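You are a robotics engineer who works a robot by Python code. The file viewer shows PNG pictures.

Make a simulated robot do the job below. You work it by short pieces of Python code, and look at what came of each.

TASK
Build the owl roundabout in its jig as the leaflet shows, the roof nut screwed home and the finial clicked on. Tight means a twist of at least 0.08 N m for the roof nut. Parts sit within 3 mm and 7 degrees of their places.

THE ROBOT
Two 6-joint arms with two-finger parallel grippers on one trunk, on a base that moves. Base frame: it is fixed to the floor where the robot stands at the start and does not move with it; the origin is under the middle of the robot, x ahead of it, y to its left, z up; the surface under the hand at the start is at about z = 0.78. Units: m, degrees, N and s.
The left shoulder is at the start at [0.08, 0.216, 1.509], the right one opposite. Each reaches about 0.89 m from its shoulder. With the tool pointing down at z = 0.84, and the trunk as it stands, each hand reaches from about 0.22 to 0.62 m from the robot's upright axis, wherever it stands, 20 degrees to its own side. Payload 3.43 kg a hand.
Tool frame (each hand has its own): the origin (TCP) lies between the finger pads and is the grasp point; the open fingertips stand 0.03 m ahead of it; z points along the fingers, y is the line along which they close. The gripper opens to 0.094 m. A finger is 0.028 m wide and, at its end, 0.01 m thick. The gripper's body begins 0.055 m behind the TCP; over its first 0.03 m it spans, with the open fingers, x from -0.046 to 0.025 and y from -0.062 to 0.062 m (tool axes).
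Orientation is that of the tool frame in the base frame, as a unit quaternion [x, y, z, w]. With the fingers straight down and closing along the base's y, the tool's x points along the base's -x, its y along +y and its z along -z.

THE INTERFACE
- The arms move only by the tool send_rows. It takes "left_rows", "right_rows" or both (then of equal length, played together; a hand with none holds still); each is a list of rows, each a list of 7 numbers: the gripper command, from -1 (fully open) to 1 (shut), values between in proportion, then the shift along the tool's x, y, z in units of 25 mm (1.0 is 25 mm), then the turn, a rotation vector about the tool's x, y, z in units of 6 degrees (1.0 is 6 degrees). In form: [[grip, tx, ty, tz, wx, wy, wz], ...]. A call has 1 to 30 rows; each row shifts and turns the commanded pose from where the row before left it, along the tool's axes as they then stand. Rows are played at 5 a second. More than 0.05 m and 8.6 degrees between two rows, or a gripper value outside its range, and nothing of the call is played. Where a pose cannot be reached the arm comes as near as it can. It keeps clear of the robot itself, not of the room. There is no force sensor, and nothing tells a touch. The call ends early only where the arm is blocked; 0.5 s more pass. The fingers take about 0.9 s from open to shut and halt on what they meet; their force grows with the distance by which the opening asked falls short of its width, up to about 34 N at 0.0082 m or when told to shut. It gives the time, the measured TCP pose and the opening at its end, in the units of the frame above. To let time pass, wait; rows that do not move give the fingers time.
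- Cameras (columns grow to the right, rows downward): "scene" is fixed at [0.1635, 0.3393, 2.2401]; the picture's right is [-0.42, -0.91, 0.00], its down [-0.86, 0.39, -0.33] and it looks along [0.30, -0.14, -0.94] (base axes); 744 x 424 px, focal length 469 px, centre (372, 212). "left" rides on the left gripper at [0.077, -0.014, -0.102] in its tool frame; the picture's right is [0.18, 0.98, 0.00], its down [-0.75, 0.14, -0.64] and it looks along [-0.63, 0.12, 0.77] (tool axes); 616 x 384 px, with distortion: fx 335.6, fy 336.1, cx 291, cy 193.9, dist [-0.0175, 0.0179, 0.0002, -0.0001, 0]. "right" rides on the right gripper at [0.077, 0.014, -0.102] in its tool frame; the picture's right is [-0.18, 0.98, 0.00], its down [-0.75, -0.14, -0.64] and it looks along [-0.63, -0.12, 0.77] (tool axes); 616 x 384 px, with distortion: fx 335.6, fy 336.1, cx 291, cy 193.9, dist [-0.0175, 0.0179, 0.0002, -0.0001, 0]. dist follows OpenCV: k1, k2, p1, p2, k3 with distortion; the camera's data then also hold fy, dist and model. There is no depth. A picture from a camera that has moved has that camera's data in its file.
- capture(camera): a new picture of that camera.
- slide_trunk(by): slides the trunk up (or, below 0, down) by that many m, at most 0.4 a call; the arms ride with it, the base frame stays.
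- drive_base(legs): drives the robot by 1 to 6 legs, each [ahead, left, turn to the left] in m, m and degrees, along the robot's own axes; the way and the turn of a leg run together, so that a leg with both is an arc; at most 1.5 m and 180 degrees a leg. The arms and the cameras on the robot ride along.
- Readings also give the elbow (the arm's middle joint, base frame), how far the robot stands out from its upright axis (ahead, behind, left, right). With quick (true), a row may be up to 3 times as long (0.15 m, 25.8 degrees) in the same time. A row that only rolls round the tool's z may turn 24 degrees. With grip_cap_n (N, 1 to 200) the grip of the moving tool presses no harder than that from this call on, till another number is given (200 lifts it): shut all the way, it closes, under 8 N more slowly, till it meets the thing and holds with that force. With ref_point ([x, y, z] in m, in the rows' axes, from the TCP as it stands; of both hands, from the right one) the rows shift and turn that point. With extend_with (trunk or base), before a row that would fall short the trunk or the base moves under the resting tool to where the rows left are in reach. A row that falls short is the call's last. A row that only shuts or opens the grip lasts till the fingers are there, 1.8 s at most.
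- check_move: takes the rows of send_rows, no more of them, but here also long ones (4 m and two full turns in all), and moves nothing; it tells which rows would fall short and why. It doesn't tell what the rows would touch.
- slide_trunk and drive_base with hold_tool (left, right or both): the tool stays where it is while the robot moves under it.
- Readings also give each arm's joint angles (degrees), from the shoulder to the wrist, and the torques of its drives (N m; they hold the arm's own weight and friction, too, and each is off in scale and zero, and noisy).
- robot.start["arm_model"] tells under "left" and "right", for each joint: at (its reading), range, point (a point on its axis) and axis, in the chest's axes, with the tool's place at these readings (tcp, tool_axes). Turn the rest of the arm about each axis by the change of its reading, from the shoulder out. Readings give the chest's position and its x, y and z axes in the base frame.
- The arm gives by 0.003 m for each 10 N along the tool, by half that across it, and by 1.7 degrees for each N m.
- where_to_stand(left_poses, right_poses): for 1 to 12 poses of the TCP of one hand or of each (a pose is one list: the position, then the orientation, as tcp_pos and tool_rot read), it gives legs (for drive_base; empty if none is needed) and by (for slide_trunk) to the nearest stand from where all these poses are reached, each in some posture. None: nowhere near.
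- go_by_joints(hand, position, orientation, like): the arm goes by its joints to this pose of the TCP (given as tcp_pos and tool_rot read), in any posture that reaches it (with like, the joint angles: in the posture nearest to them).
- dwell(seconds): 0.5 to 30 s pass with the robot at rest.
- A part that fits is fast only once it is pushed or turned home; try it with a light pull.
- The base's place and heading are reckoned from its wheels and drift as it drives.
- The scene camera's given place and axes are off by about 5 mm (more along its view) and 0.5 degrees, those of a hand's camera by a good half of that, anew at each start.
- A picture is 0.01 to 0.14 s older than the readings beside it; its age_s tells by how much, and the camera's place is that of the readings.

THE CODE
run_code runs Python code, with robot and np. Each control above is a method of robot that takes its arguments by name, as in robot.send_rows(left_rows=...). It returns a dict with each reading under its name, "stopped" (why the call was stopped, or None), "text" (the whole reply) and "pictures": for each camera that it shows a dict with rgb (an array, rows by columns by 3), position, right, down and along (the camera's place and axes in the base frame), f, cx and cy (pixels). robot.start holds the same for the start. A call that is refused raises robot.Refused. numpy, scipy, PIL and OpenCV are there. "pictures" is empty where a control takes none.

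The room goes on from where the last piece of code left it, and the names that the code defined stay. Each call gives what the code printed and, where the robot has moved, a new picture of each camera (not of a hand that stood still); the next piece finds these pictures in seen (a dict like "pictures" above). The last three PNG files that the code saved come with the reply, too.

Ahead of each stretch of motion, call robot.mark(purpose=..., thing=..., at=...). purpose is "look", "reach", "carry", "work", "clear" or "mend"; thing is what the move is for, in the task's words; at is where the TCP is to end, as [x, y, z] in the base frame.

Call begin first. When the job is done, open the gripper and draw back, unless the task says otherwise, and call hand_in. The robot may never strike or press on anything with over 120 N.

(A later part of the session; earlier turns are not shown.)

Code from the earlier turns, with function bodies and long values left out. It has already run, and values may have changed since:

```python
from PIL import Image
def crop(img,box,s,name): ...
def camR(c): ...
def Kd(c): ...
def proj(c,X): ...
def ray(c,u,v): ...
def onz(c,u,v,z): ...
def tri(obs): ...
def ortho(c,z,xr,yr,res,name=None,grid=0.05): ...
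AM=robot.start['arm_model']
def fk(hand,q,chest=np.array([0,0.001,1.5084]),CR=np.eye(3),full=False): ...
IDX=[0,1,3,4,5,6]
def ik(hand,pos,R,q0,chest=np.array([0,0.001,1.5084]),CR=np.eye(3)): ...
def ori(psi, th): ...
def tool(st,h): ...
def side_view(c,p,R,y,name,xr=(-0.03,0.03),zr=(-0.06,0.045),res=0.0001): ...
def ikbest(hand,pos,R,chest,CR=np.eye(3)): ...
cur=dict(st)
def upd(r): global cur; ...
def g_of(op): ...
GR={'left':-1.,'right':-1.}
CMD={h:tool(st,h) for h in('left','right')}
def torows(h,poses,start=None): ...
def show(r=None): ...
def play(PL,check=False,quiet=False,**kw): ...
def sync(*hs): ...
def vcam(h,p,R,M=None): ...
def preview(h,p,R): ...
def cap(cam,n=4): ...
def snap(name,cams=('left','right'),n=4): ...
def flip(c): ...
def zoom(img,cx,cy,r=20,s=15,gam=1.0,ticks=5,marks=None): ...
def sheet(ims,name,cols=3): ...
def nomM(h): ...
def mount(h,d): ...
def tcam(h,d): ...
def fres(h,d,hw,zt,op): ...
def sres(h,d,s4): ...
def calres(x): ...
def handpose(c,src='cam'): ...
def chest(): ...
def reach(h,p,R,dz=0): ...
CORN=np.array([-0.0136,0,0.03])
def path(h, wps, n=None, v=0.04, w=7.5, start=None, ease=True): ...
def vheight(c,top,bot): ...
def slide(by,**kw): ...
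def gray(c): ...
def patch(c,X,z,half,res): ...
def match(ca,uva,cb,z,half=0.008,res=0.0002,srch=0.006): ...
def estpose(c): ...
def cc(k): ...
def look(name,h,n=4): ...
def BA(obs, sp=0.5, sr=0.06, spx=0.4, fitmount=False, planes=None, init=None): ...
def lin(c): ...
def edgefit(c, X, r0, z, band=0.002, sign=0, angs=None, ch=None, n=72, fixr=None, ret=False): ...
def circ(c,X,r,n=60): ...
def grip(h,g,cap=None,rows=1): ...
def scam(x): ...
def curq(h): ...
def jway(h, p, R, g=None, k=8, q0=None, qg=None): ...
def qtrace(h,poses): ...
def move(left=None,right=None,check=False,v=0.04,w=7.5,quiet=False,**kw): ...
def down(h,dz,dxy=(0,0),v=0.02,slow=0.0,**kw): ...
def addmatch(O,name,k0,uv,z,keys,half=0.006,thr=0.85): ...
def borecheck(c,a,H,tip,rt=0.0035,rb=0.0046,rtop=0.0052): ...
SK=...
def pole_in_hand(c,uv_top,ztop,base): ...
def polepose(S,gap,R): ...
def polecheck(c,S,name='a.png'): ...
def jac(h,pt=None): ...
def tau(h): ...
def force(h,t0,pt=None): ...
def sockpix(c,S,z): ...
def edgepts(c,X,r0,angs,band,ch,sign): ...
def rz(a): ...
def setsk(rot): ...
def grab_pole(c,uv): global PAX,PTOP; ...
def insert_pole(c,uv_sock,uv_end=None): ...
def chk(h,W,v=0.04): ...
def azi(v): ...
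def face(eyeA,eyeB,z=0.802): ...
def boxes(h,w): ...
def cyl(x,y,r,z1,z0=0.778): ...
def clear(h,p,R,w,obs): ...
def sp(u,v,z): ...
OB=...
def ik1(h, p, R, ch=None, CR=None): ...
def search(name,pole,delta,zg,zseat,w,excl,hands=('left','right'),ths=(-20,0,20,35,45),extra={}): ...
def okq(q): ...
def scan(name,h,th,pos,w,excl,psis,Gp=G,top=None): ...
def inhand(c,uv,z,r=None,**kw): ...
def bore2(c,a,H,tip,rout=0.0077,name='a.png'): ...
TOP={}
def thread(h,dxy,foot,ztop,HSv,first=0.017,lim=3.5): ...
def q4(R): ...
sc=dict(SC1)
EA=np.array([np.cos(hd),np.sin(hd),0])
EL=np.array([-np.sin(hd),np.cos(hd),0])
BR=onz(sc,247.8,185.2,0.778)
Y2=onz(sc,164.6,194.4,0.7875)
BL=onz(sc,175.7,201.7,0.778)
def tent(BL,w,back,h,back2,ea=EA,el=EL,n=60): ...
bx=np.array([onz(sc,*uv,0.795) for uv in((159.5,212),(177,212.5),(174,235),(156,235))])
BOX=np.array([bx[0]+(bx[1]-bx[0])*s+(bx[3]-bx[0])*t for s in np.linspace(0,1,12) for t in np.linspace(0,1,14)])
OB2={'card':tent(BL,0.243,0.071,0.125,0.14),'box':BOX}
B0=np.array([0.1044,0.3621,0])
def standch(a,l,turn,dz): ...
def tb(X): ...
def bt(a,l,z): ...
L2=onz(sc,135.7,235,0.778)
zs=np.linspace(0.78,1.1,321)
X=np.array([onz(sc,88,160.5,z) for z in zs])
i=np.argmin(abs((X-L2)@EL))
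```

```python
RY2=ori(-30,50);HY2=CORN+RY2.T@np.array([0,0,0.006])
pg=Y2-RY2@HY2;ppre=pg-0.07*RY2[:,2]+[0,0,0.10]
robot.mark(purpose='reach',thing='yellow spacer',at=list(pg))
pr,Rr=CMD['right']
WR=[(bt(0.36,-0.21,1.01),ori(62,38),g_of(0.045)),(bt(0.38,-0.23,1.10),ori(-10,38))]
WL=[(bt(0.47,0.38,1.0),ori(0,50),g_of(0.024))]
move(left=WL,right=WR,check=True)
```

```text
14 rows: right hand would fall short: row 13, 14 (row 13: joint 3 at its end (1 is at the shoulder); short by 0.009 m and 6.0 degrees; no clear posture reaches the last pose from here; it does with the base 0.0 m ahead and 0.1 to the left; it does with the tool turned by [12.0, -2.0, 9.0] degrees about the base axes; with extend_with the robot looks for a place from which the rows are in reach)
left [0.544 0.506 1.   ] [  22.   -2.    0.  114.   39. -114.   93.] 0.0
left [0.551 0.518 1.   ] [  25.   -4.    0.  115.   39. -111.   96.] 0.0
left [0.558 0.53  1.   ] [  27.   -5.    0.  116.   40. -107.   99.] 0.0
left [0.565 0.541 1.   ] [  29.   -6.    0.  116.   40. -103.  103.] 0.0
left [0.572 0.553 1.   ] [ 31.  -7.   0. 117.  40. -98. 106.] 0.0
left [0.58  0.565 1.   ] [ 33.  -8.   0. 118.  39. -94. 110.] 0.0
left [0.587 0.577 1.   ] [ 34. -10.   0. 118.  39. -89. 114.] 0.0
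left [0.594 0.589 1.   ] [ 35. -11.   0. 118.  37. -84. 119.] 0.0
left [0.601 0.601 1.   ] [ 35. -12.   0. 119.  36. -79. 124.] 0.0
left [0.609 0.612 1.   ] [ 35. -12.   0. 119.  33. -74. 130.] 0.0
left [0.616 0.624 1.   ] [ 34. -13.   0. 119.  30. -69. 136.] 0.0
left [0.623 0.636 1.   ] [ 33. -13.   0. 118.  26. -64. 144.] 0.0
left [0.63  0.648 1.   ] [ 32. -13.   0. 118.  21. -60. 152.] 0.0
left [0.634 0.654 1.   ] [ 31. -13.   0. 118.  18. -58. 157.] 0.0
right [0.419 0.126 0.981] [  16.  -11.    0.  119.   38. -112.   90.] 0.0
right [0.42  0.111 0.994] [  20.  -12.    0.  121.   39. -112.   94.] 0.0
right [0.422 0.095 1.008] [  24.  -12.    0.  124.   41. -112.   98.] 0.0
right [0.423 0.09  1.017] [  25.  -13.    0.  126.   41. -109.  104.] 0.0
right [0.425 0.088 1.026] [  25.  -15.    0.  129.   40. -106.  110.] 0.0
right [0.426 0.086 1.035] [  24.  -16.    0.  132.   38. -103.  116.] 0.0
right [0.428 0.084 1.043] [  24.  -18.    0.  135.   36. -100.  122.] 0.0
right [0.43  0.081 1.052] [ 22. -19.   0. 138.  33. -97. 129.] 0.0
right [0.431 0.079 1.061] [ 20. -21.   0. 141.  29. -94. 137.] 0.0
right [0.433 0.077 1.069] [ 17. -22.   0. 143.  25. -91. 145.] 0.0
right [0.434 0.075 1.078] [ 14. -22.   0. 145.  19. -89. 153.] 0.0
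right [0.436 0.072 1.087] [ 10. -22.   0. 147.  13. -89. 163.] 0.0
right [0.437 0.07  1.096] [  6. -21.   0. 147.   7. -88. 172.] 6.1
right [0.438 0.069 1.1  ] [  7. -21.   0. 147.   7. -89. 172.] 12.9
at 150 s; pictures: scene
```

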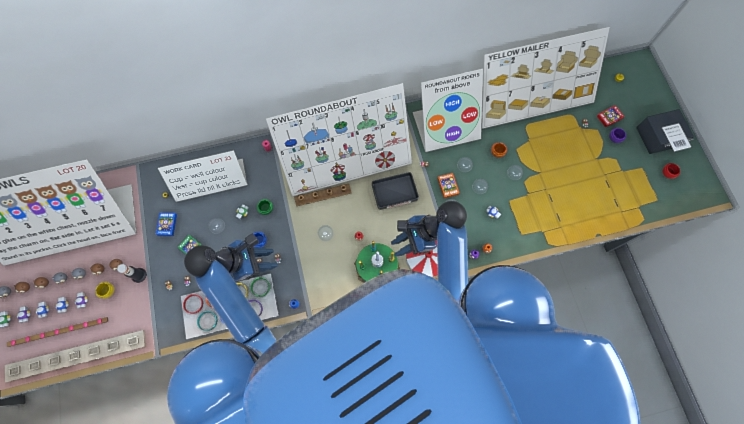

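```python
WR=[(bt(0.45,-0.26,1.01),ori(62,43),g_of(0.045))]
move(left=WL,right=WR,quiet=True)
def leg_to(P,hd1):
    x,y,h0=cur['robot x, y, heading'];t=hd1-h0;a=np.radians(h0+t/2);d=np.array(P[:2])-[x,y]
    return [float(d@[np.cos(a),np.sin(a)]),float(d@[-np.sin(a),np.cos(a)]),float(t)]
lg=leg_to(bt(-0.005,0.2,0),-40.9);print(lg)
r=upd(robot.drive_base(legs=[lg]));print(r['stopped']);sync();show()
c=look('67','left')
Image.fromarray(c['rgb']).resize((1232,768),Image.BICUBIC).save('a.png')
print(proj(c,Y2),proj(c,BL),proj(c,L2))
```

```text
[-0.05926713937576128, 0.1910821974706542, -30.0]
None
left tcp [0.7332 0.5366 1.0016] err mm [0. 0. 0.] deg [0. 0. 0.] open 0.0246 q [31.1, -12.8, 0.0, 117.7, 18.8, -58.0, 156.5] tau [1.06, 5.02, -0.61, 7.02, 0.22, 1.15, -0.1]
right tcp [0.3037 0.0579 1.0085] err mm [0. 0. 0.] deg [0. 0. 0.] open 0.0452 q [27.9, 4.4, 0.0, 105.0, 46.0, -111.0, 96.3] tau [-1.54, 10.0, -0.97, 6.31, 0.81, 0.01, -0.08]
t 155.8 stopped None chest [0.1272, 0.5499, 1.4489] base [0.1296, 0.5486, -40.5]
67L est-cmd mm [-0.2  0.1  0.5] cam/tcp/fk [array([-0. , -0.5, -0.2]), array([ 0.2, -0.1, -0.5]), array([-0.2,  0.5,  0.7])]
[[-25.0694  91.2654]] [[ 20.089 121.317]] [[-158.2135  234.2803]]
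at 156 s; pictures: scene, right, left, a.png
```

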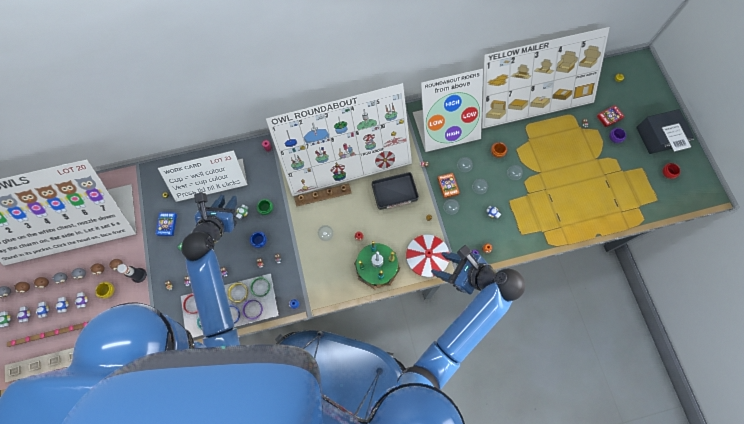

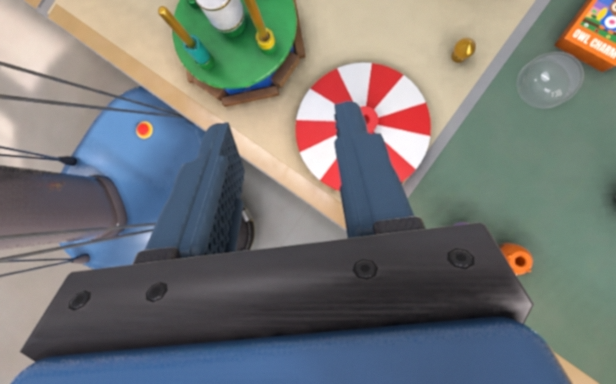

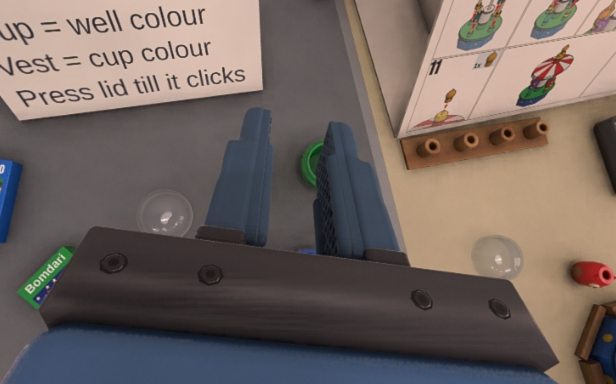

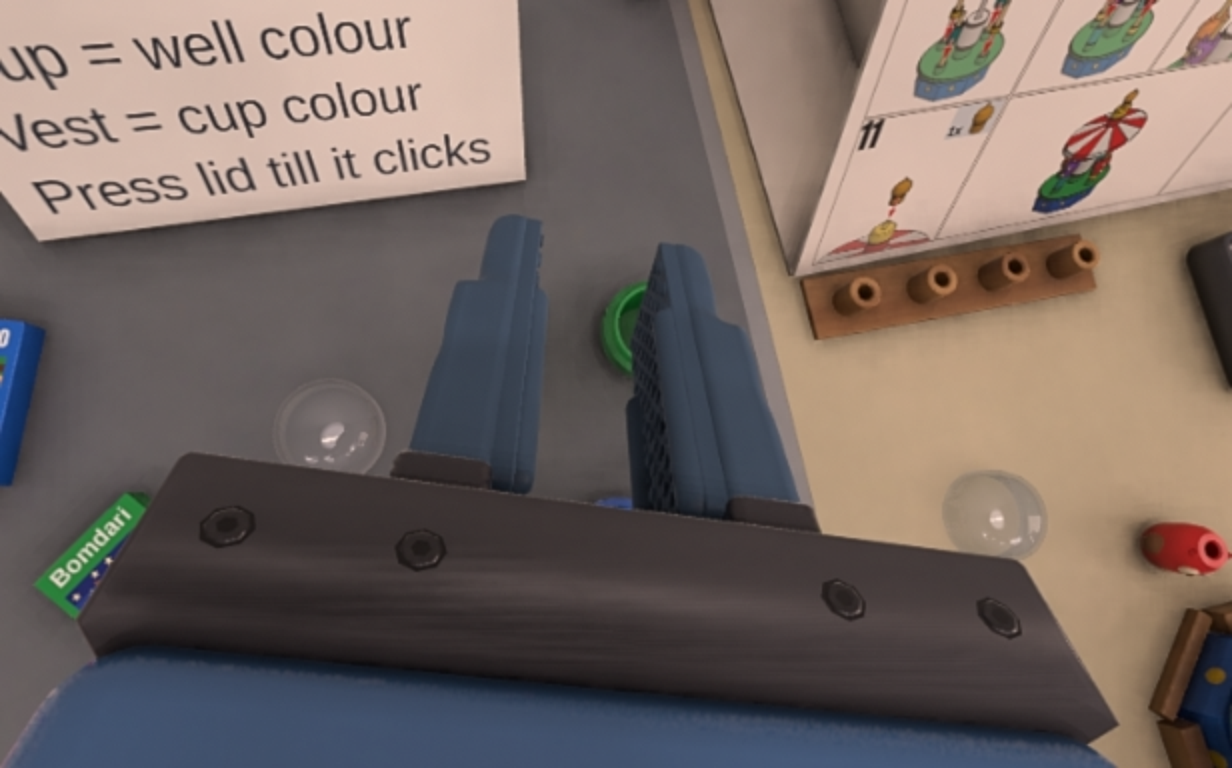

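```python
c67=c
print(tb(onz(c,21,120.5,0.778)),tb(BL),tb(onz(c,263,90.3,0.778)),tb(BR),tb(onz(c,395.5,138,0.778)),tb(onz(c,355,0,0.778)))
move(left=[(ppre,RY2,g_of(0.024))],quiet=True)
c=look('68','left');c68=c
Image.fromarray(c['rgb']).resize((1232,768),Image.BICUBIC).save('a.png')
print(proj(c,Y2),proj(c,BL),proj(c,L2))
sheet([zoom(c,*proj(c,Y2)[0],40,10,gam=0.7,marks=[circ(c,Y2,0.0077),proj(c,BL)])],'b.png',1)
```

```text
[0.739 0.492 0.778] [0.738 0.493 0.778] [0.733 0.249 0.778] [0.732 0.25  0.778] [0.653 0.11  0.778] [0.831 0.113 0.778]
68L est-cmd mm [-1.2  2.1 -2.6] cam/tcp/fk [array([ 1.4, -0.8, -0.2]), array([-0.5, -0.6, -0.2]), array([-0.8,  1.3,  0.4])]
[[275.9994 143.8362]] [[312.328  173.3717]] [[172.8923 298.1445]]
at 158 s; pictures: scene, left, a.png, b.png
```

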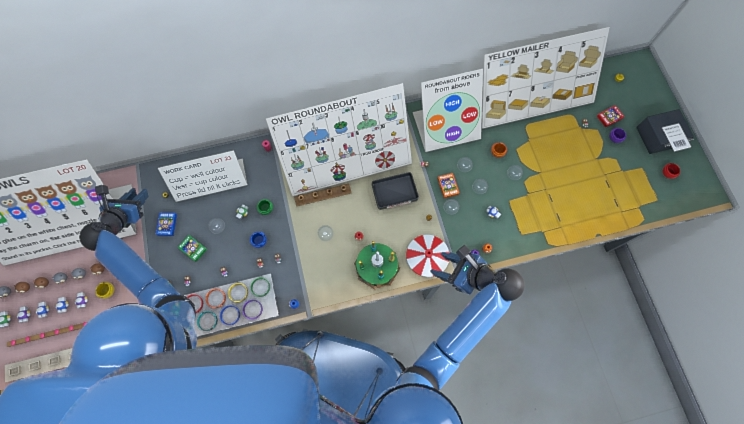

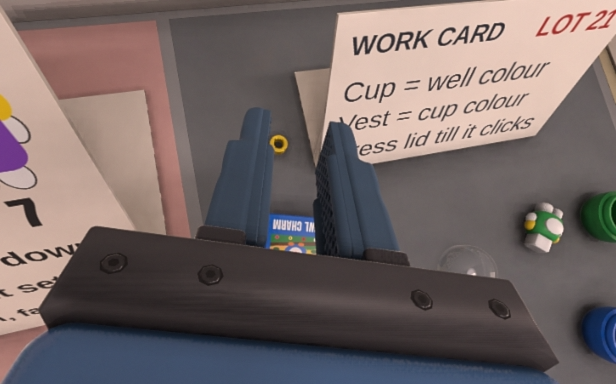

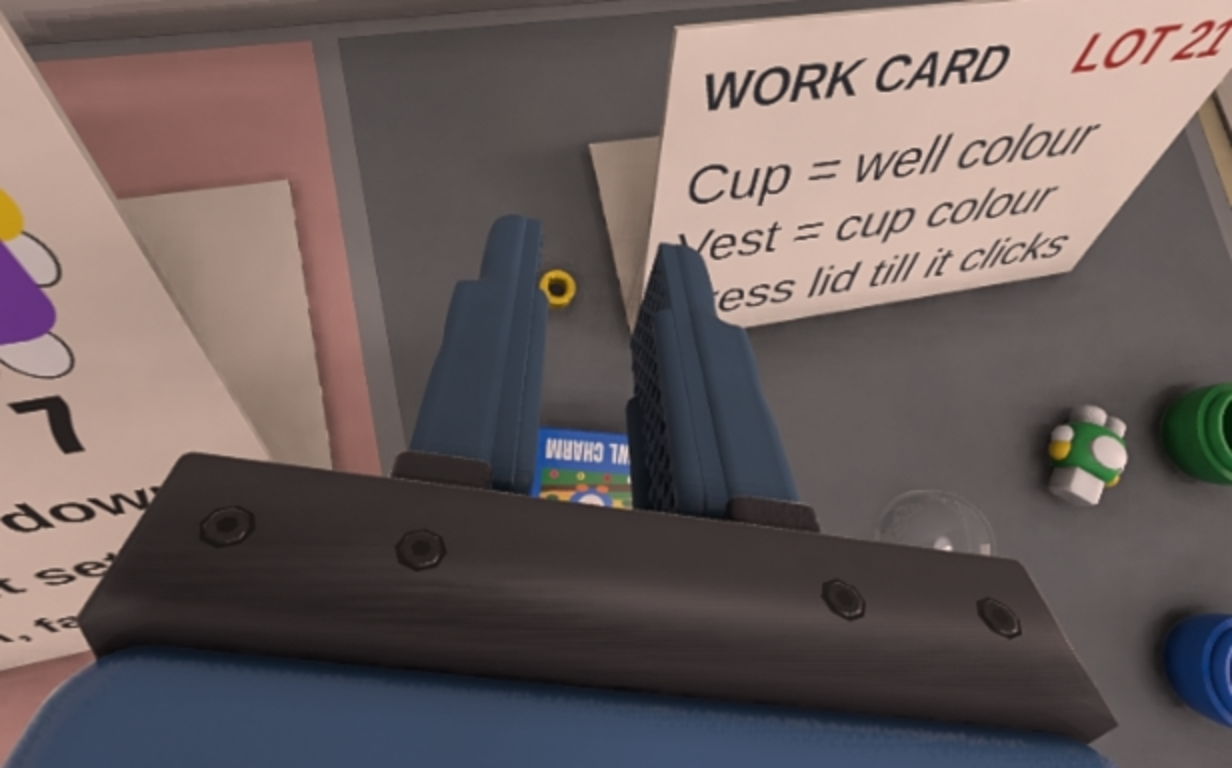

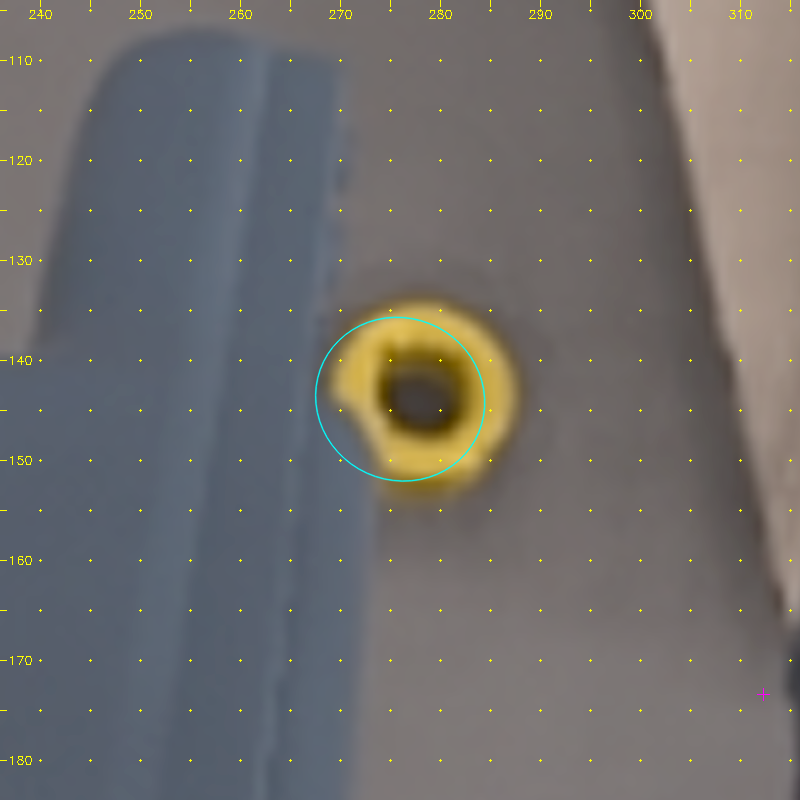

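```python
Y2=onz(c,278.7,142.7,0.7875);print('Y2',tb(Y2))
e1,e2=onz(c,294.7,72,0.781),onz(c,314,160,0.781);print('card base edge',tb(e1),tb(e2))
for uv in((337.5,13),(326,110)):
    zs=np.linspace(0.78,1.0,441);X=np.array([onz(c,*uv,z) for z in zs]);A_=(X-B0)@EA;i=np.argmin(abs(A_-(0.739+0.571*(zs-0.778))));print('card front edge',tb(X[i]))
print('leaf2 base edge',tb(onz(c,144.5,90.5,0.781)),tb(onz(c,165,232,0.781)))
for uv in((58,97),(134,226),(8,12)):
    zs=np.linspace(0.78,1.05,541);X=np.array([onz(c,*uv,z) for z in zs]);A_=(X-B0)@EA;i=np.argmin(abs(A_-(0.657+0.6*(zs-0.778))));print('leaf2 front edge',tb(X[i]))
print('box',tb(onz(c,271,214.5,0.795)),tb(onz(c,313,217,0.795)))
```

```text
Y2 [0.77  0.519 0.788]
card base edge [0.839 0.487 0.781] [0.749 0.489 0.781]
card front edge [0.81  0.487 0.902]
card front edge [0.774 0.486 0.839]
leaf2 base edge [0.841 0.627 0.781] [0.712 0.631 0.781]
leaf2 front edge [0.757 0.629 0.944]
leaf2 front edge [0.711 0.63  0.868]
leaf2 front edge [0.773 0.628 0.971]
box [0.707 0.541 0.795] [0.697 0.506 0.795]
at 158 s; pictures: none, as the robot has not moved
```

```python
def card(BL,w,back,h,base,el):
    P=[]
    for s in np.r_[np.linspace(0,0.05,14),np.linspace(0.055,w,25)]:
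        for t in np.linspace(0,1,90):
            P.append(BL+el*s+EA*back*t+[0,0,h*t]);P.append(BL+el*s+EA*base*t+[0,0,0.003])
    return np.array(P)
OB2['card']=card(bt(0.739,0.4885,0.778),0.24,0.071,0.124,0.10,-EL)
OB2['leaf2']=card(bt(0.657,0.630,0.778),0.3,0.15,0.25,0.185,EL)
pg=Y2-RY2@HY2+0.0015*(-RY2[:,1] if RY2[:,1]@EL<0 else RY2[:,1])
p=CMD['left'][0]
for s in np.linspace(0,1,6): print('slide',[clear('left',p-[0,0,0.1*s],RY2,0.0245,{k:v})[0] for k,v in OB2.items()],end=';')
print()
for s in np.linspace(0,1,8): print('in',[clear('left',pg-0.07*(1-s)*RY2[:,2],RY2,0.0245,{k:v})[0] for k,v in OB2.items()],end=';')
print()
slide(-0.10)
c=look('69','left')
print(tb(c['p']),tb(pg-0.07*RY2[:,2]))
sheet([zoom(c,*proj(c,Y2)[0],40,10,gam=0.7,marks=[circ(c,Y2,0.0077)])],'b.png',1)
```

```text
slide [97, 128, 67];slide [87, 108, 62];slide [78, 88, 58];slide [68, 68, 53];slide [59, 48, 43];slide [51, 29, 34];
in [48, 32, 34];in [39, 31, 27];in [29, 31, 21];in [21, 27, 15];in [13, 27, 13];in [11, 27, 13];in [11, 23, 13];in [6, 16, 14];
left tcp [0.8938 0.7783 0.8534] err mm [ 0.6  1.3 -0.2] deg [ 0.02 -0.12  0.05] open 0.0246 q [64.9, 18.8, 0.0, 72.1, 44.0, -64.3, 115.5] tau [0.81, 16.92, -0.83, 6.32, 1.1, 0.51, -0.21]
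right tcp [0.3051 0.0613 0.9108] err mm [1.4 3.4 2.3] deg [-0.11  0.08  0.22] open 0.0452 q [27.8, 4.5, 0.0, 105.1, 46.0, -111.1, 96.4] tau [-1.3, 9.2, -0.31, 6.64, 0.65, 0.21, -0.15]
t 159.9 stopped None chest [0.1278, 0.553, 1.3484] base [0.1296, 0.549, -40.5]
69L est-cmd mm [0.9 1.1 0.8] cam/tcp/fk [array([ 1.4, -0. ,  1.2]), array([-0.3,  0.2, -1. ]), array([-1.1, -0.2, -0.2])]
[0.705 0.548 0.854] [0.706 0.544 0.856]
at 160 s; pictures: scene, right, left, b.png
```

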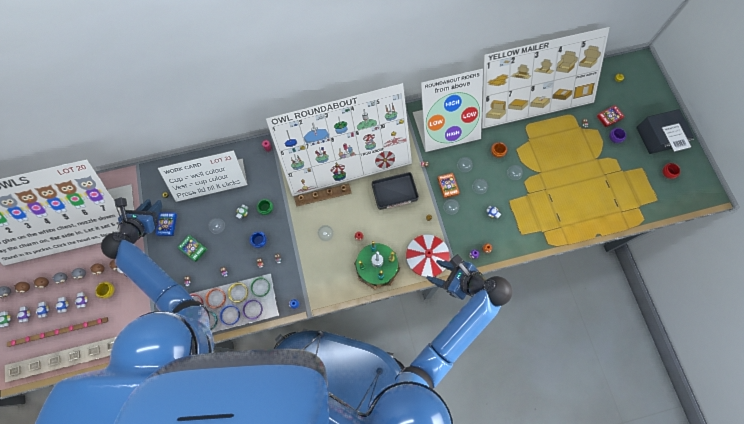

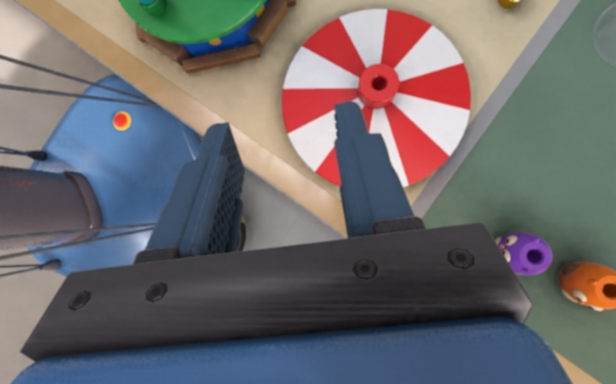

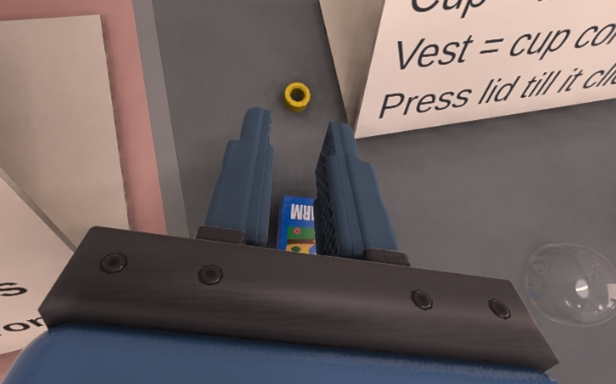

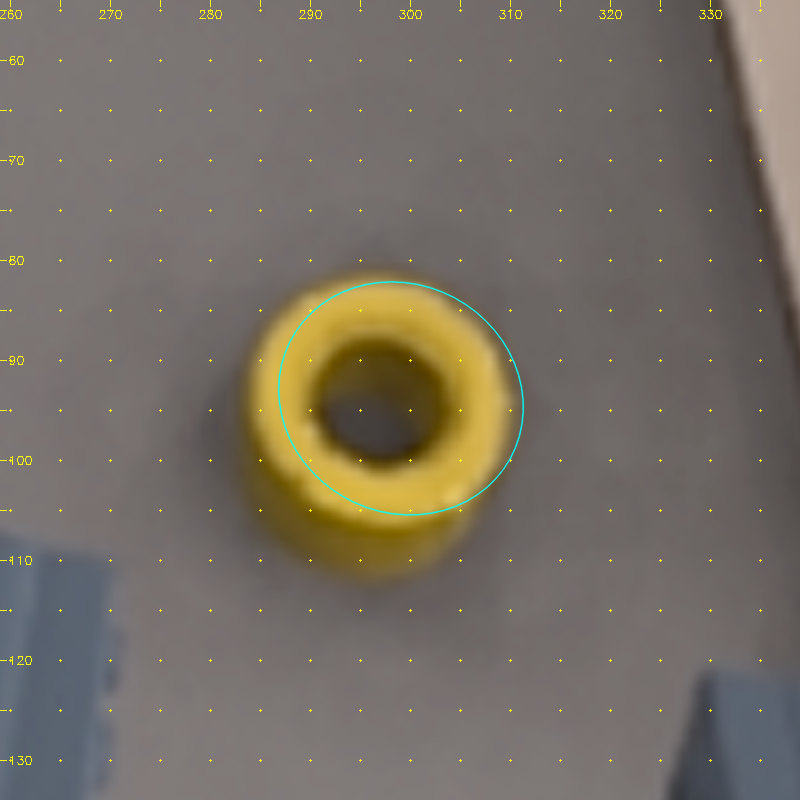

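```python
print(tri([(c68,278.7,142.7),(c,297.2,94.0)]))
Y2=onz(c,297.2,94.0,0.7875);print(tb(Y2))
lft=RY2[:,1]*np.sign(RY2[:,1]@EL)
pg=Y2-RY2@HY2+0.001*lft
robot.mark(purpose='reach',thing='yellow spacer',at=list(pg))
move(left=[(pg-0.03*RY2[:,2]+[0,0,0.003],RY2,GR['left'],0.018),(pg+[0,0,0.004],RY2,GR['left'],0.008)],quiet=True)
c=look('70','left')
print('corner',c['p']+c['R']@CORN)
u=proj(c,Y2)[0];print(u)
sheet([zoom(c,*u,30,12,gam=0.7,marks=[circ(c,Y2,0.0077),proj(c,np.r_[(c['p']+c['R']@HY2)[:2],0.7875])])],'a.png',1)
```

```text
(array([0.9546, 0.7378, 0.7838]), [array([-0.5, -0.2]), array([0.8, 0.3])])
[0.77  0.52  0.788]
70L est-cmd mm [-0.6  0.8 -1.7] cam/tcp/fk [array([ 0.4, -0. , -1.3]), array([-0.5,  0.1,  0.9]), array([ 0.1, -0. ,  0.4])]
corner [0.9536 0.7412 0.7838]
[292.9536 163.1854]
at 162 s; pictures: scene, left, a.png
```

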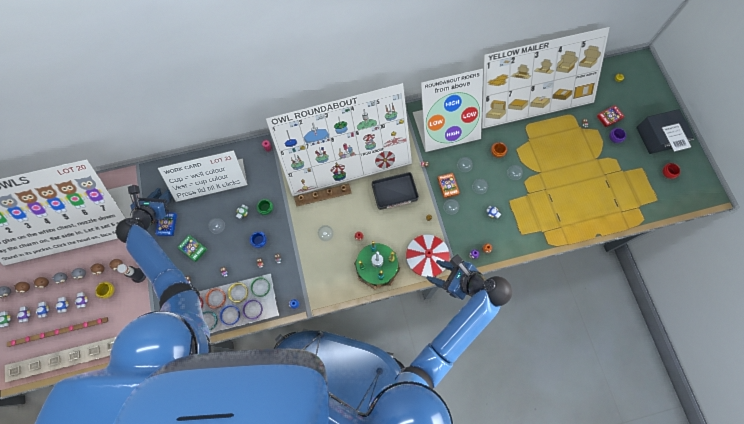

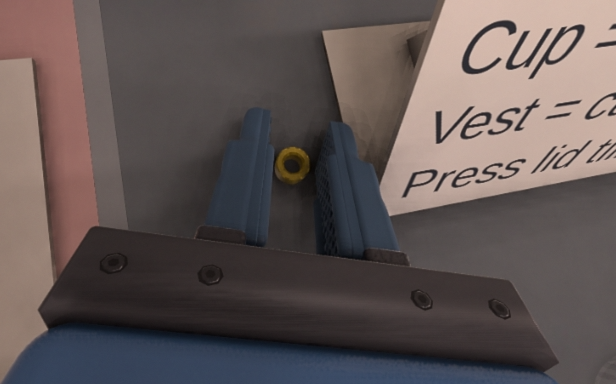

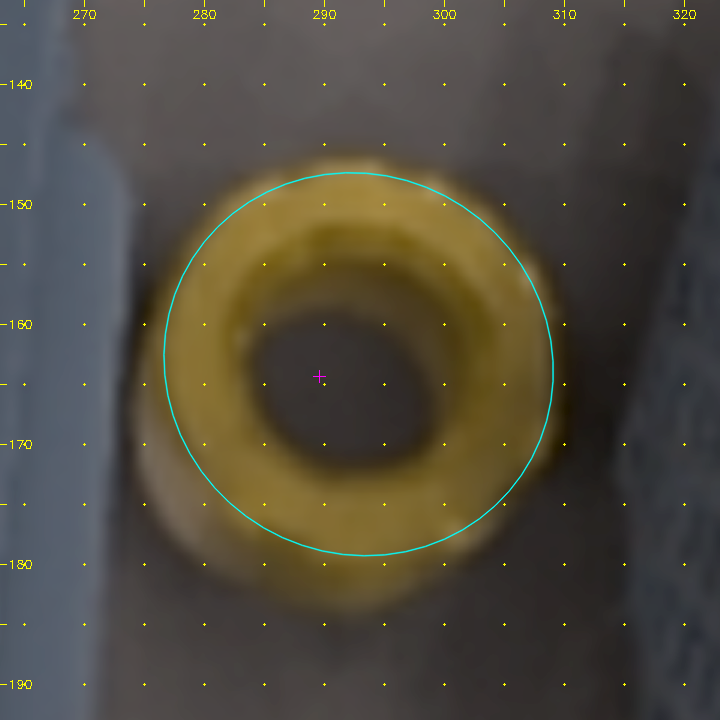

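```python
p,R=CMD['left']
play({'left':[(p-0.001*lft+[0,0,-0.002],R,GR['left'])]},quiet=True)
grip('left',1,cap=8)
c=look('71','left')
print('corner',c['p']+c['R']@CORN)
a=c['p']+c['R']@HY2
u=proj(c,a)[0];print(u)
sheet([zoom(c,*u,26,15,gam=0.6,marks=[circ(c,np.r_[a[:2],0.7875],0.0077)]),zoom(c,*u,26,15,gam=0.6)],'a.png',2)
```

```text
left tcp [0.9408 0.7467 0.811 ] err mm [ 0.2 -0.7 -0.5] deg [ 0.01  0.12 -0.1 ] open 0.0152 q [59.2, 26.9, 0.0, 51.8, 47.2, -51.1, 110.0] tau [1.37, 18.77, -1.27, 6.12, 0.85, 0.36, -0.22]
right tcp [0.3048 0.0614 0.9114] err mm [1.1 3.5 2.9] deg [-0.04  0.21  0.27] open 0.0452 q [27.8, 4.5, 0.0, 105.0, 46.0, -111.1, 96.4] tau [-1.3, 10.02, -0.83, 6.35, 0.77, 0.15, -0.08]
t 164.2 stopped None chest [0.128, 0.553, 1.3484] base [0.1296, 0.549, -40.5]
71L est-cmd mm [ 0.3 -1.   0.1] cam/tcp/fk [array([ 0.2, -0.3,  0.1]), array([-0.1,  0.3, -0.6]), array([-0.1,  0. ,  0.5])]
corner [0.9534 0.7394 0.782 ]
[290.2778 163.1052]
at 164 s; pictures: scene, left, a.png
```

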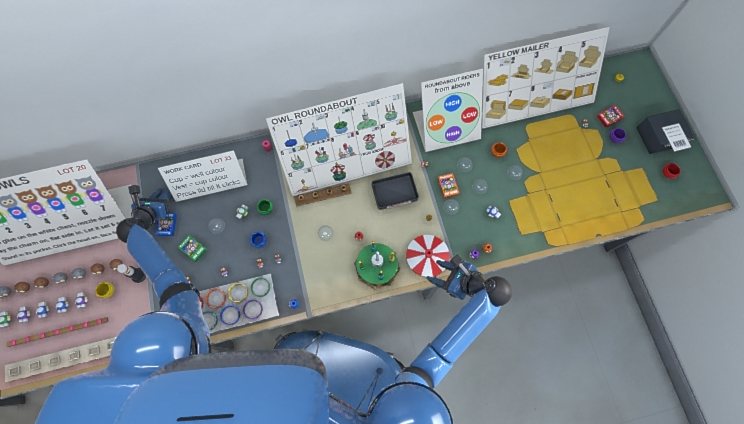

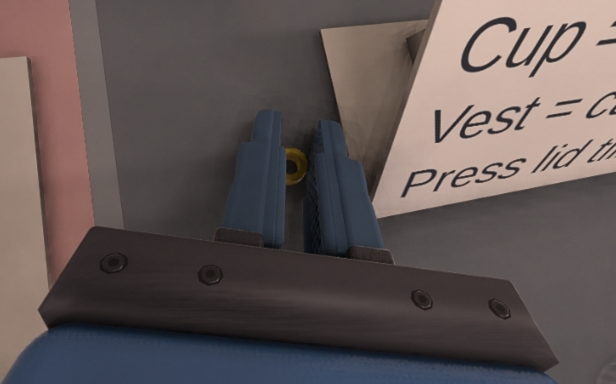

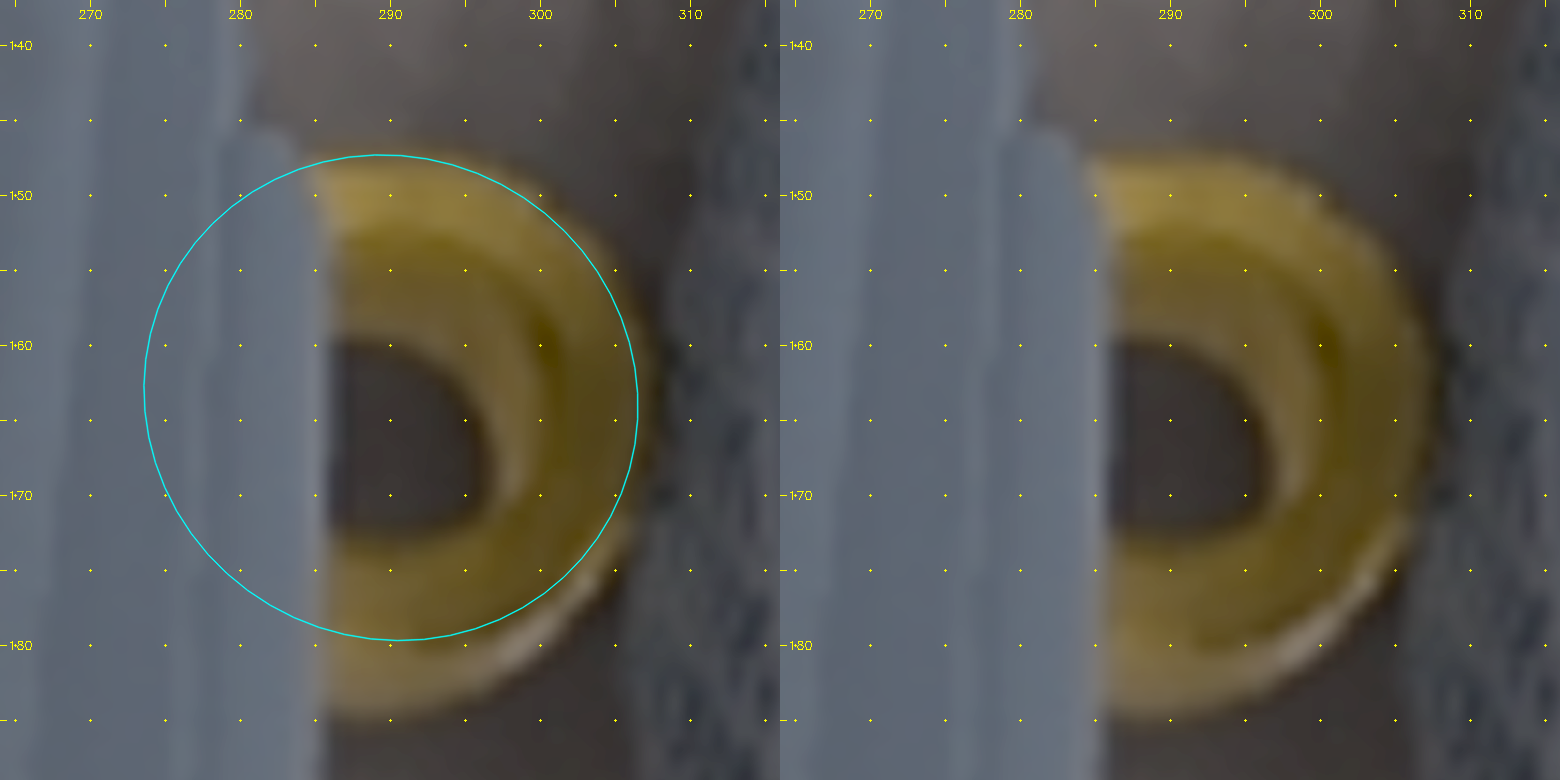

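```python
HYl=inhand(c,(290.6,163.6),0.7875)
GV=np.array([0,0,0.024])
OW=dict(red=(0.5406,0.2168),blue=(0.431,0.4887),purple=(0.3321,-0.0872),orange=(0.3312,-0.1334))
T=[('Lsp hi','left',ori(-100,50),np.r_[TOP['L'][:2],0.94],HYl),('Lsp lo','left',ori(-100,50),np.r_[TOP['L'][:2],0.848],HYl),
('red pick','left',ori(355,0),np.r_[OW['red'],0.794],GV),('red hi','left',ori(105,0),np.r_[TOP['R'][:2],0.955],GV),('red lo','left',ori(105,0),np.r_[TOP['R'][:2],0.86],GV),
('blue pick','left',ori(247,0),np.r_[OW['blue'],0.794],GV),('blue hi','left',ori(167,0),np.r_[TOP['F'][:2],0.955],GV),
('pur pick','right',ori(275,0),np.r_[OW['purple'],0.794],GV),('pur hi','right',ori(348,0),np.r_[TOP['N'][:2],0.955],GV),
('pur pick2','right',ori(95,0),np.r_[OW['purple'],0.794],GV),('pur hi2','right',ori(168,0),np.r_[TOP['N'][:2],0.955],GV),
('ora pick','right',ori(350,0),np.r_[OW['orange'],0.794],GV),('ora hi','right',ori(262,0),np.r_[TOP['L'][:2],0.955],GV)]
STS=[(0,0,0,0.03),(0,-0.05,0,0.03),(-0.02,-0.07,0,0.02),(0,-0.1,0,0.04)]
print(STS)
for n,h,R,X,H in T:
    out=[]
    for st in STS:
        q=ik1(h,X-R@H,R,*standch(*st));out.append('%-36s'%(None if q is None else q[IDX].round().astype(int).tolist()))
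    print('%-10s'%n,*out)
print(AM['left']['range'],AM['right']['range'])
```

```text
in hand [-0.0094  0.0002  0.0264]
[(0, 0, 0, 0.03), (0, -0.05, 0, 0.03), (-0.02, -0.07, 0, 0.02), (0, -0.1, 0, 0.04)]
Lsp hi     [-18, -12, 105, 48, -78, 104]        [-8, -14, 106, 50, -86, 97]          [-3, -11, 106, 50, -90, 96]          [3, -14, 105, 50, -92, 89]          
Lsp lo     [-18, -9, 85, 52, -67, 91]           [-8, -11, 87, 52, -75, 84]           [-3, -8, 87, 51, -80, 83]            [3, -10, 85, 51, -82, 76]           
red pick   [-36, 24, 47, 0, -71, -138]          [-31, 17, 57, 0, -74, -143]          [-28, 18, 58, 0, -76, -147]          [-25, 13, 61, 0, -74, -149]         
red hi     [-52, 15, 90, 0, -105, -12]          [-48, 9, 98, 0, -107, -16]           [-44, 9, 100, 0, -109, -20]          [-43, 3, 103, 0, -107, -21]         
red lo     [-52, 15, 72, 0, -88, -12]           [-48, 9, 82, 0, -90, -16]            [-44, 8, 84, 0, -92, -20]            [-43, 3, 87, 0, -90, -21]           
blue pick  [-8, -19, 97, 0, -78, 86]            [5, -19, 97, 0, -78, 73]             [10, -16, 97, 0, -81, 68]            [18, -17, 94, 0, -77, 60]           
blue hi    [-44, 15, 90, 0, -105, 42]           [-39, 9, 98, 0, -107, 37]            [-35, 10, 98, 0, -108, 33]           [-33, 4, 102, 0, -106, 31]          
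pur pick   [39, -8, 88, 0, -80, -144]           [30, -12, 92, 0, -80, -136]          [25, -12, 93, 0, -82, -130]          [20, -15, 92, 0, -77, -126]         
pur hi     [-28, -15, 123, 0, -108, -150]       [-37, -10, 119, 0, -109, -141]       [-38, -5, 116, 0, -111, -141]        [-45, -5, 113, 0, -107, -134]       
pur pick2  [39, -8, 88, 0, -80, 36]             [30, -12, 92, 0, -80, 44]            [24, -12, 93, 0, -82, 50]            [20, -15, 92, 0, -77, 54]           
pur hi2    [-28, -15, 123, 0, -108, 30]         [-37, -10, 119, 0, -109, 39]         [-38, -5, 116, 0, -111, 39]          [-45, -5, 113, 0, -107, 46]         
ora pick   [44, -2, 82, 0, -80, 135]            [37, -7, 87, 0, -80, 142]            [32, -7, 89, 0, -82, 147]            [29, -11, 89, 0, -78, 151]          
ora hi     [-33, -4, 114, 0, -109, -60]         [-40, 0, 109, 0, -109, -53]          [-40, 5, 105, 0, -110, -52]          [-46, 5, 101, 0, -106, -47]         
[[-107.0, 107.0], [-66.0, 124.0], [0.0, 0.0], [2.0, 147.0], [-164.0, 164.0], [-115.0, 115.0], [-172.0, 172.0]] [[-107.0, 107.0], [-66.0, 124.0], [0.0, 0.0], [2.0, 147.0], [-164.0, 164.0], [-115.0, 115.0], [-172.0, 172.0]]
at 164 s; pictures: none, as the robot has not moved
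```

```python
GT=np.array([0.003,0,0.022])
T2_=[('pur pick','right',ori(95,-20),np.r_[OW['purple'],0.794],GT),('pur hi','right',ori(168,-20),np.r_[TOP['N'][:2],0.955],GT),('pur lo','right',ori(168,-20),np.r_[TOP['N'][:2],0.88],GT),
('ora pick','right',ori(168,-20),np.r_[OW['orange'],0.794],GT),('ora hi','right',ori(80,-20),np.r_[TOP['L'][:2],0.955],GT),('ora lo','right',ori(80,-20),np.r_[TOP['L'][:2],0.86],GT)]
STS=[(0,0,0,0.03),(-0.02,-0.02,0,0.03),(-0.02,-0.04,0,0.025),(-0.03,-0.03,0,0.02)]
print(STS)
for n,h,R,X,H in T[:7]+T2_:
    out=[]
    for st in STS:
        q=ik1(h,X-R@H,R,*standch(*st));out.append('%-36s'%(None if q is None else q[IDX].round().astype(int).tolist()))
    print('%-10s'%n,*out)
print(OB.keys())
```

```text
[(0, 0, 0, 0.03), (-0.02, -0.02, 0, 0.03), (-0.02, -0.04, 0, 0.025), (-0.03, -0.03, 0, 0.02)]
Lsp hi     [-18, -12, 105, 48, -78, 104]        [-13, -10, 103, 49, -82, 101]        [-9, -10, 104, 49, -85, 99]          [-10, -9, 104, 49, -85, 101]        
Lsp lo     [-18, -9, 85, 52, -67, 91]           [-13, -7, 83, 52, -71, 88]           [-9, -8, 85, 52, -75, 86]            [-10, -6, 84, 51, -74, 88]          
red pick   [-36, 24, 47, 0, -71, -138]          [-33, 25, 45, 0, -70, -141]          [-31, 22, 51, 0, -73, -143]          [-31, 25, 48, 0, -72, -143]         
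red hi     [-52, 15, 90, 0, -105, -12]          [-49, 15, 90, 0, -105, -16]          [-47, 12, 94, 0, -107, -17]          [-47, 15, 92, 0, -107, -17]         
red lo     [-52, 15, 72, 0, -88, -12]           [-49, 15, 73, 0, -88, -16]           [-47, 12, 78, 0, -90, -17]           [-47, 14, 76, 0, -90, -17]          
blue pick  [-8, -19, 97, 0, -78, 86]            [-2, -16, 95, 0, -79, 80]            [2, -16, 96, 0, -80, 75]             [0, -15, 96, 0, -81, 78]            
blue hi    [-44, 15, 90, 0, -105, 42]           [-40, 15, 90, 0, -105, 38]           [-38, 13, 94, 0, -107, 36]           [-39, 15, 91, 0, -107, 36]          
pur pick   [28, -16, 92, -16, -63, 52]          [22, -14, 91, -17, -65, 58]          [17, -16, 93, -18, -67, 63]          [19, -14, 93, -18, -68, 61]         
pur hi     [-39, -25, 128, -13, -87, 39]        [-40, -21, 125, -13, -89, 40]        [-44, -18, 124, -14, -91, 43]        [-40, -18, 125, -13, -92, 40]       
pur lo     [-39, -25, 115, -13, -74, 43]        [-40, -21, 112, -13, -76, 43]        [-44, -19, 111, -14, -78, 46]        [-40, -19, 112, -13, -78, 43]       
ora pick   [55, -9, 87, 17, -66, -59]           [49, -10, 87, 16, -64, -53]          [46, -12, 90, 15, -64, -50]          [46, -11, 90, 15, -65, -49]         
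ora hi     None                                 None                                 None                                 None                                
ora lo     [-43, 2, 87, -15, -102, 131]         [-43, 7, 81, -15, -101, 131]         [-45, 9, 79, -14, -102, 133]         [-43, 9, 80, -15, -103, 131]        
dict_keys(['shaft', 'drum', 'deck', 'roof', 'finial', 'dome1', 'dome2', 'bluecup', 'greencup', 'lowl1', 'lowl2', 'ring', 'ring2', 'body', 'tray', 'poleF', 'poleL', 'poleN', 'poleR', 'red', 'blue', 'purple', 'orange', 'teal1', 'teal2', 'yel1'])
at 164 s; pictures: none, as the robot has not moved
```

```python
p,R=CMD['left']
RL=ori(-100,50)
robot.mark(purpose='carry',thing='yellow spacer',at=list(np.array([0.437,0.251,0.848])-RL@HYl))
move(left=[(p-0.02*R[:,2]+[0,0,0.004],R,1,0.01),(p-0.07*R[:,2]+[0,0,0.004],R,1,0.02)],quiet=True)
slide(0.13)
x,y,h0=cur['robot x, y, heading'];hr=np.radians(h0)
def rel(a,l,z):
    x,y,h0=cur['robot x, y, heading'];hr=np.radians(h0)
    return np.array([x+a*np.cos(hr)-l*np.sin(hr),y+a*np.sin(hr)+l*np.cos(hr),z])
move(left=[(rel(0.40,0.09,1.0),ori(h0-89,50))],quiet=True)
lg=leg_to(bt(-0.012,-0.02,0),-10.6);print(lg)
r=upd(robot.drive_base(legs=[lg]));print(r['stopped']);sync();show()
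c=look('72','left');cr=look('72','right')
Image.fromarray(c['rgb']).resize((1232,768),Image.BICUBIC).save('a.png')
print({k:proj(c,v)[0].round(1) for k,v in TOP.items()},proj(c,[0.4316,0.2047,0.9595]))
```

```text
left tcp [0.894  0.7725 0.99  ] err mm [-0.2 -0.4 -0.5] deg [-0.04  0.07 -0.1 ] open 0.0152 q [64.1, 18.0, 0.0, 74.6, 42.8, -64.4, 117.5] tau [1.21, 16.67, -0.83, 6.65, 0.95, 0.48, -0.23]
right tcp [0.3054 0.0619 1.0394] err mm [1.7 4.  0.9] deg [-0.04  0.21  0.27] open 0.0452 q [27.8, 4.4, 0.0, 105.0, 46.0, -111.0, 96.3] tau [-0.93, 10.3, -0.78, 6.77, 0.89, 0.1, -0.09]
t 167.9 stopped None chest [0.1285, 0.5533, 1.4782] base [0.1296, 0.549, -40.5]
[0.05163562025914756, -0.2019656671083802, 29.9]
None
left tcp [0.5003 0.3555 1.0026] err mm [0. 0. 0.] deg [0. 0. 0.] open 0.0152 q [5.4, -5.5, 0.0, 105.5, 51.2, -99.9, 95.4] tau [0.8, 7.84, -1.08, 6.2, 1.09, -0.07, -0.15]
right tcp [0.4848 0.006  1.0399] err mm [0. 0. 0.] deg [0. 0. 0.] open 0.0452 q [27.8, 4.4, 0.0, 105.0, 46.0, -111.1, 96.4] tau [-0.99, 10.09, -0.6, 6.25, 0.85, 0.08, -0.15]
t 174.1 stopped None chest [0.088, 0.3479, 1.4786] base [0.0913, 0.3478, -11.1]
72L est-cmd mm [-0.5  0.4  0.1] cam/tcp/fk [array([ 0.3, -0.4,  0.4]), array([ 0.5, -0.4, -0.1]), array([-0.8,  0.8, -0.3])]
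72R est-cmd mm [-0.5  0.8  0.2] cam/tcp/fk [array([ 0.4,  0.2, -0.1]), array([ 0.5, -0.8, -0.2]), array([-0.9,  0.6,  0.3])]
{'F': array([293.7,  -2.3]), 'R': array([358.1, -38.9]), 'L': array([349.4,  74.3]), 'N': array([408.7,  24.8])} [[379.9207 -46.3216]]
at 174 s; pictures: scene, right, left, a.png
```

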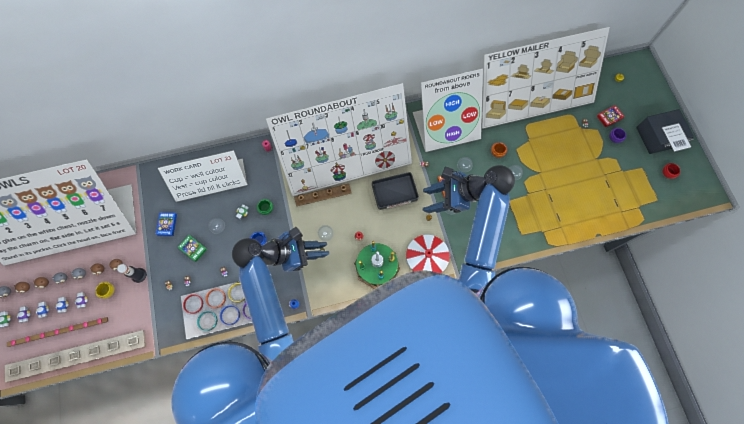

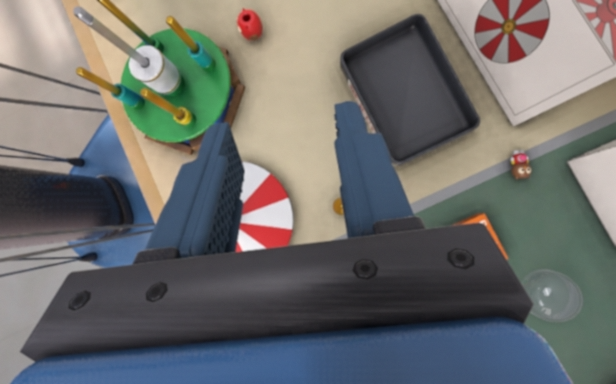

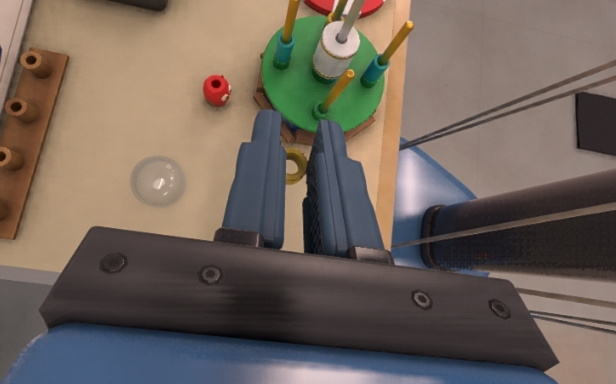

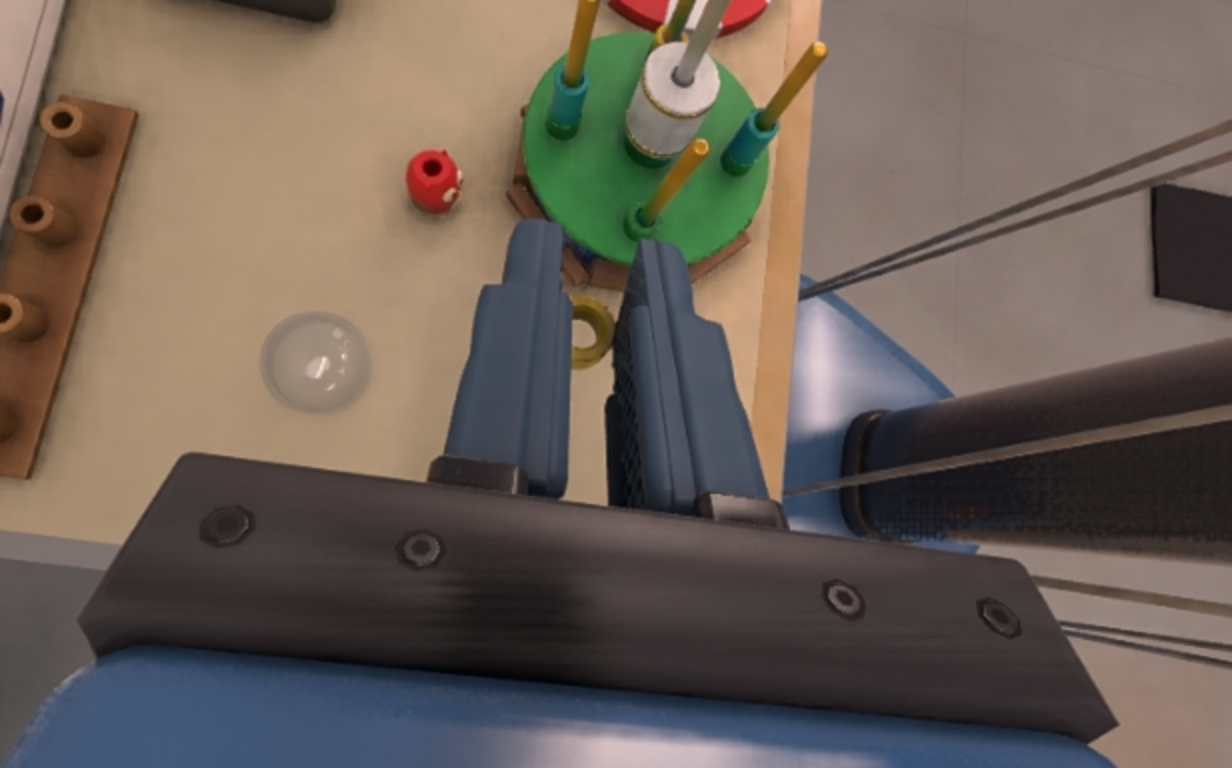

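```python
SH=np.array([0.4316,0.2047,0.9595])
ims=[zoom(c,*proj(c,X)[0],12,16,gam=0.8,marks=[proj(c,X)]) for X in(TOP['L'],TOP['N'],SK['L'],np.r_[SH[:2],0.875])]
ims+=[zoom(cr,*proj(cr,X)[0],12,16,gam=0.8,marks=[proj(cr,X)]) for X in(TOP['R'],TOP['N'],TOP['F'],SH)]
sheet(ims,'a.png',4)
```

```text
at 174 s; pictures: a.png
```

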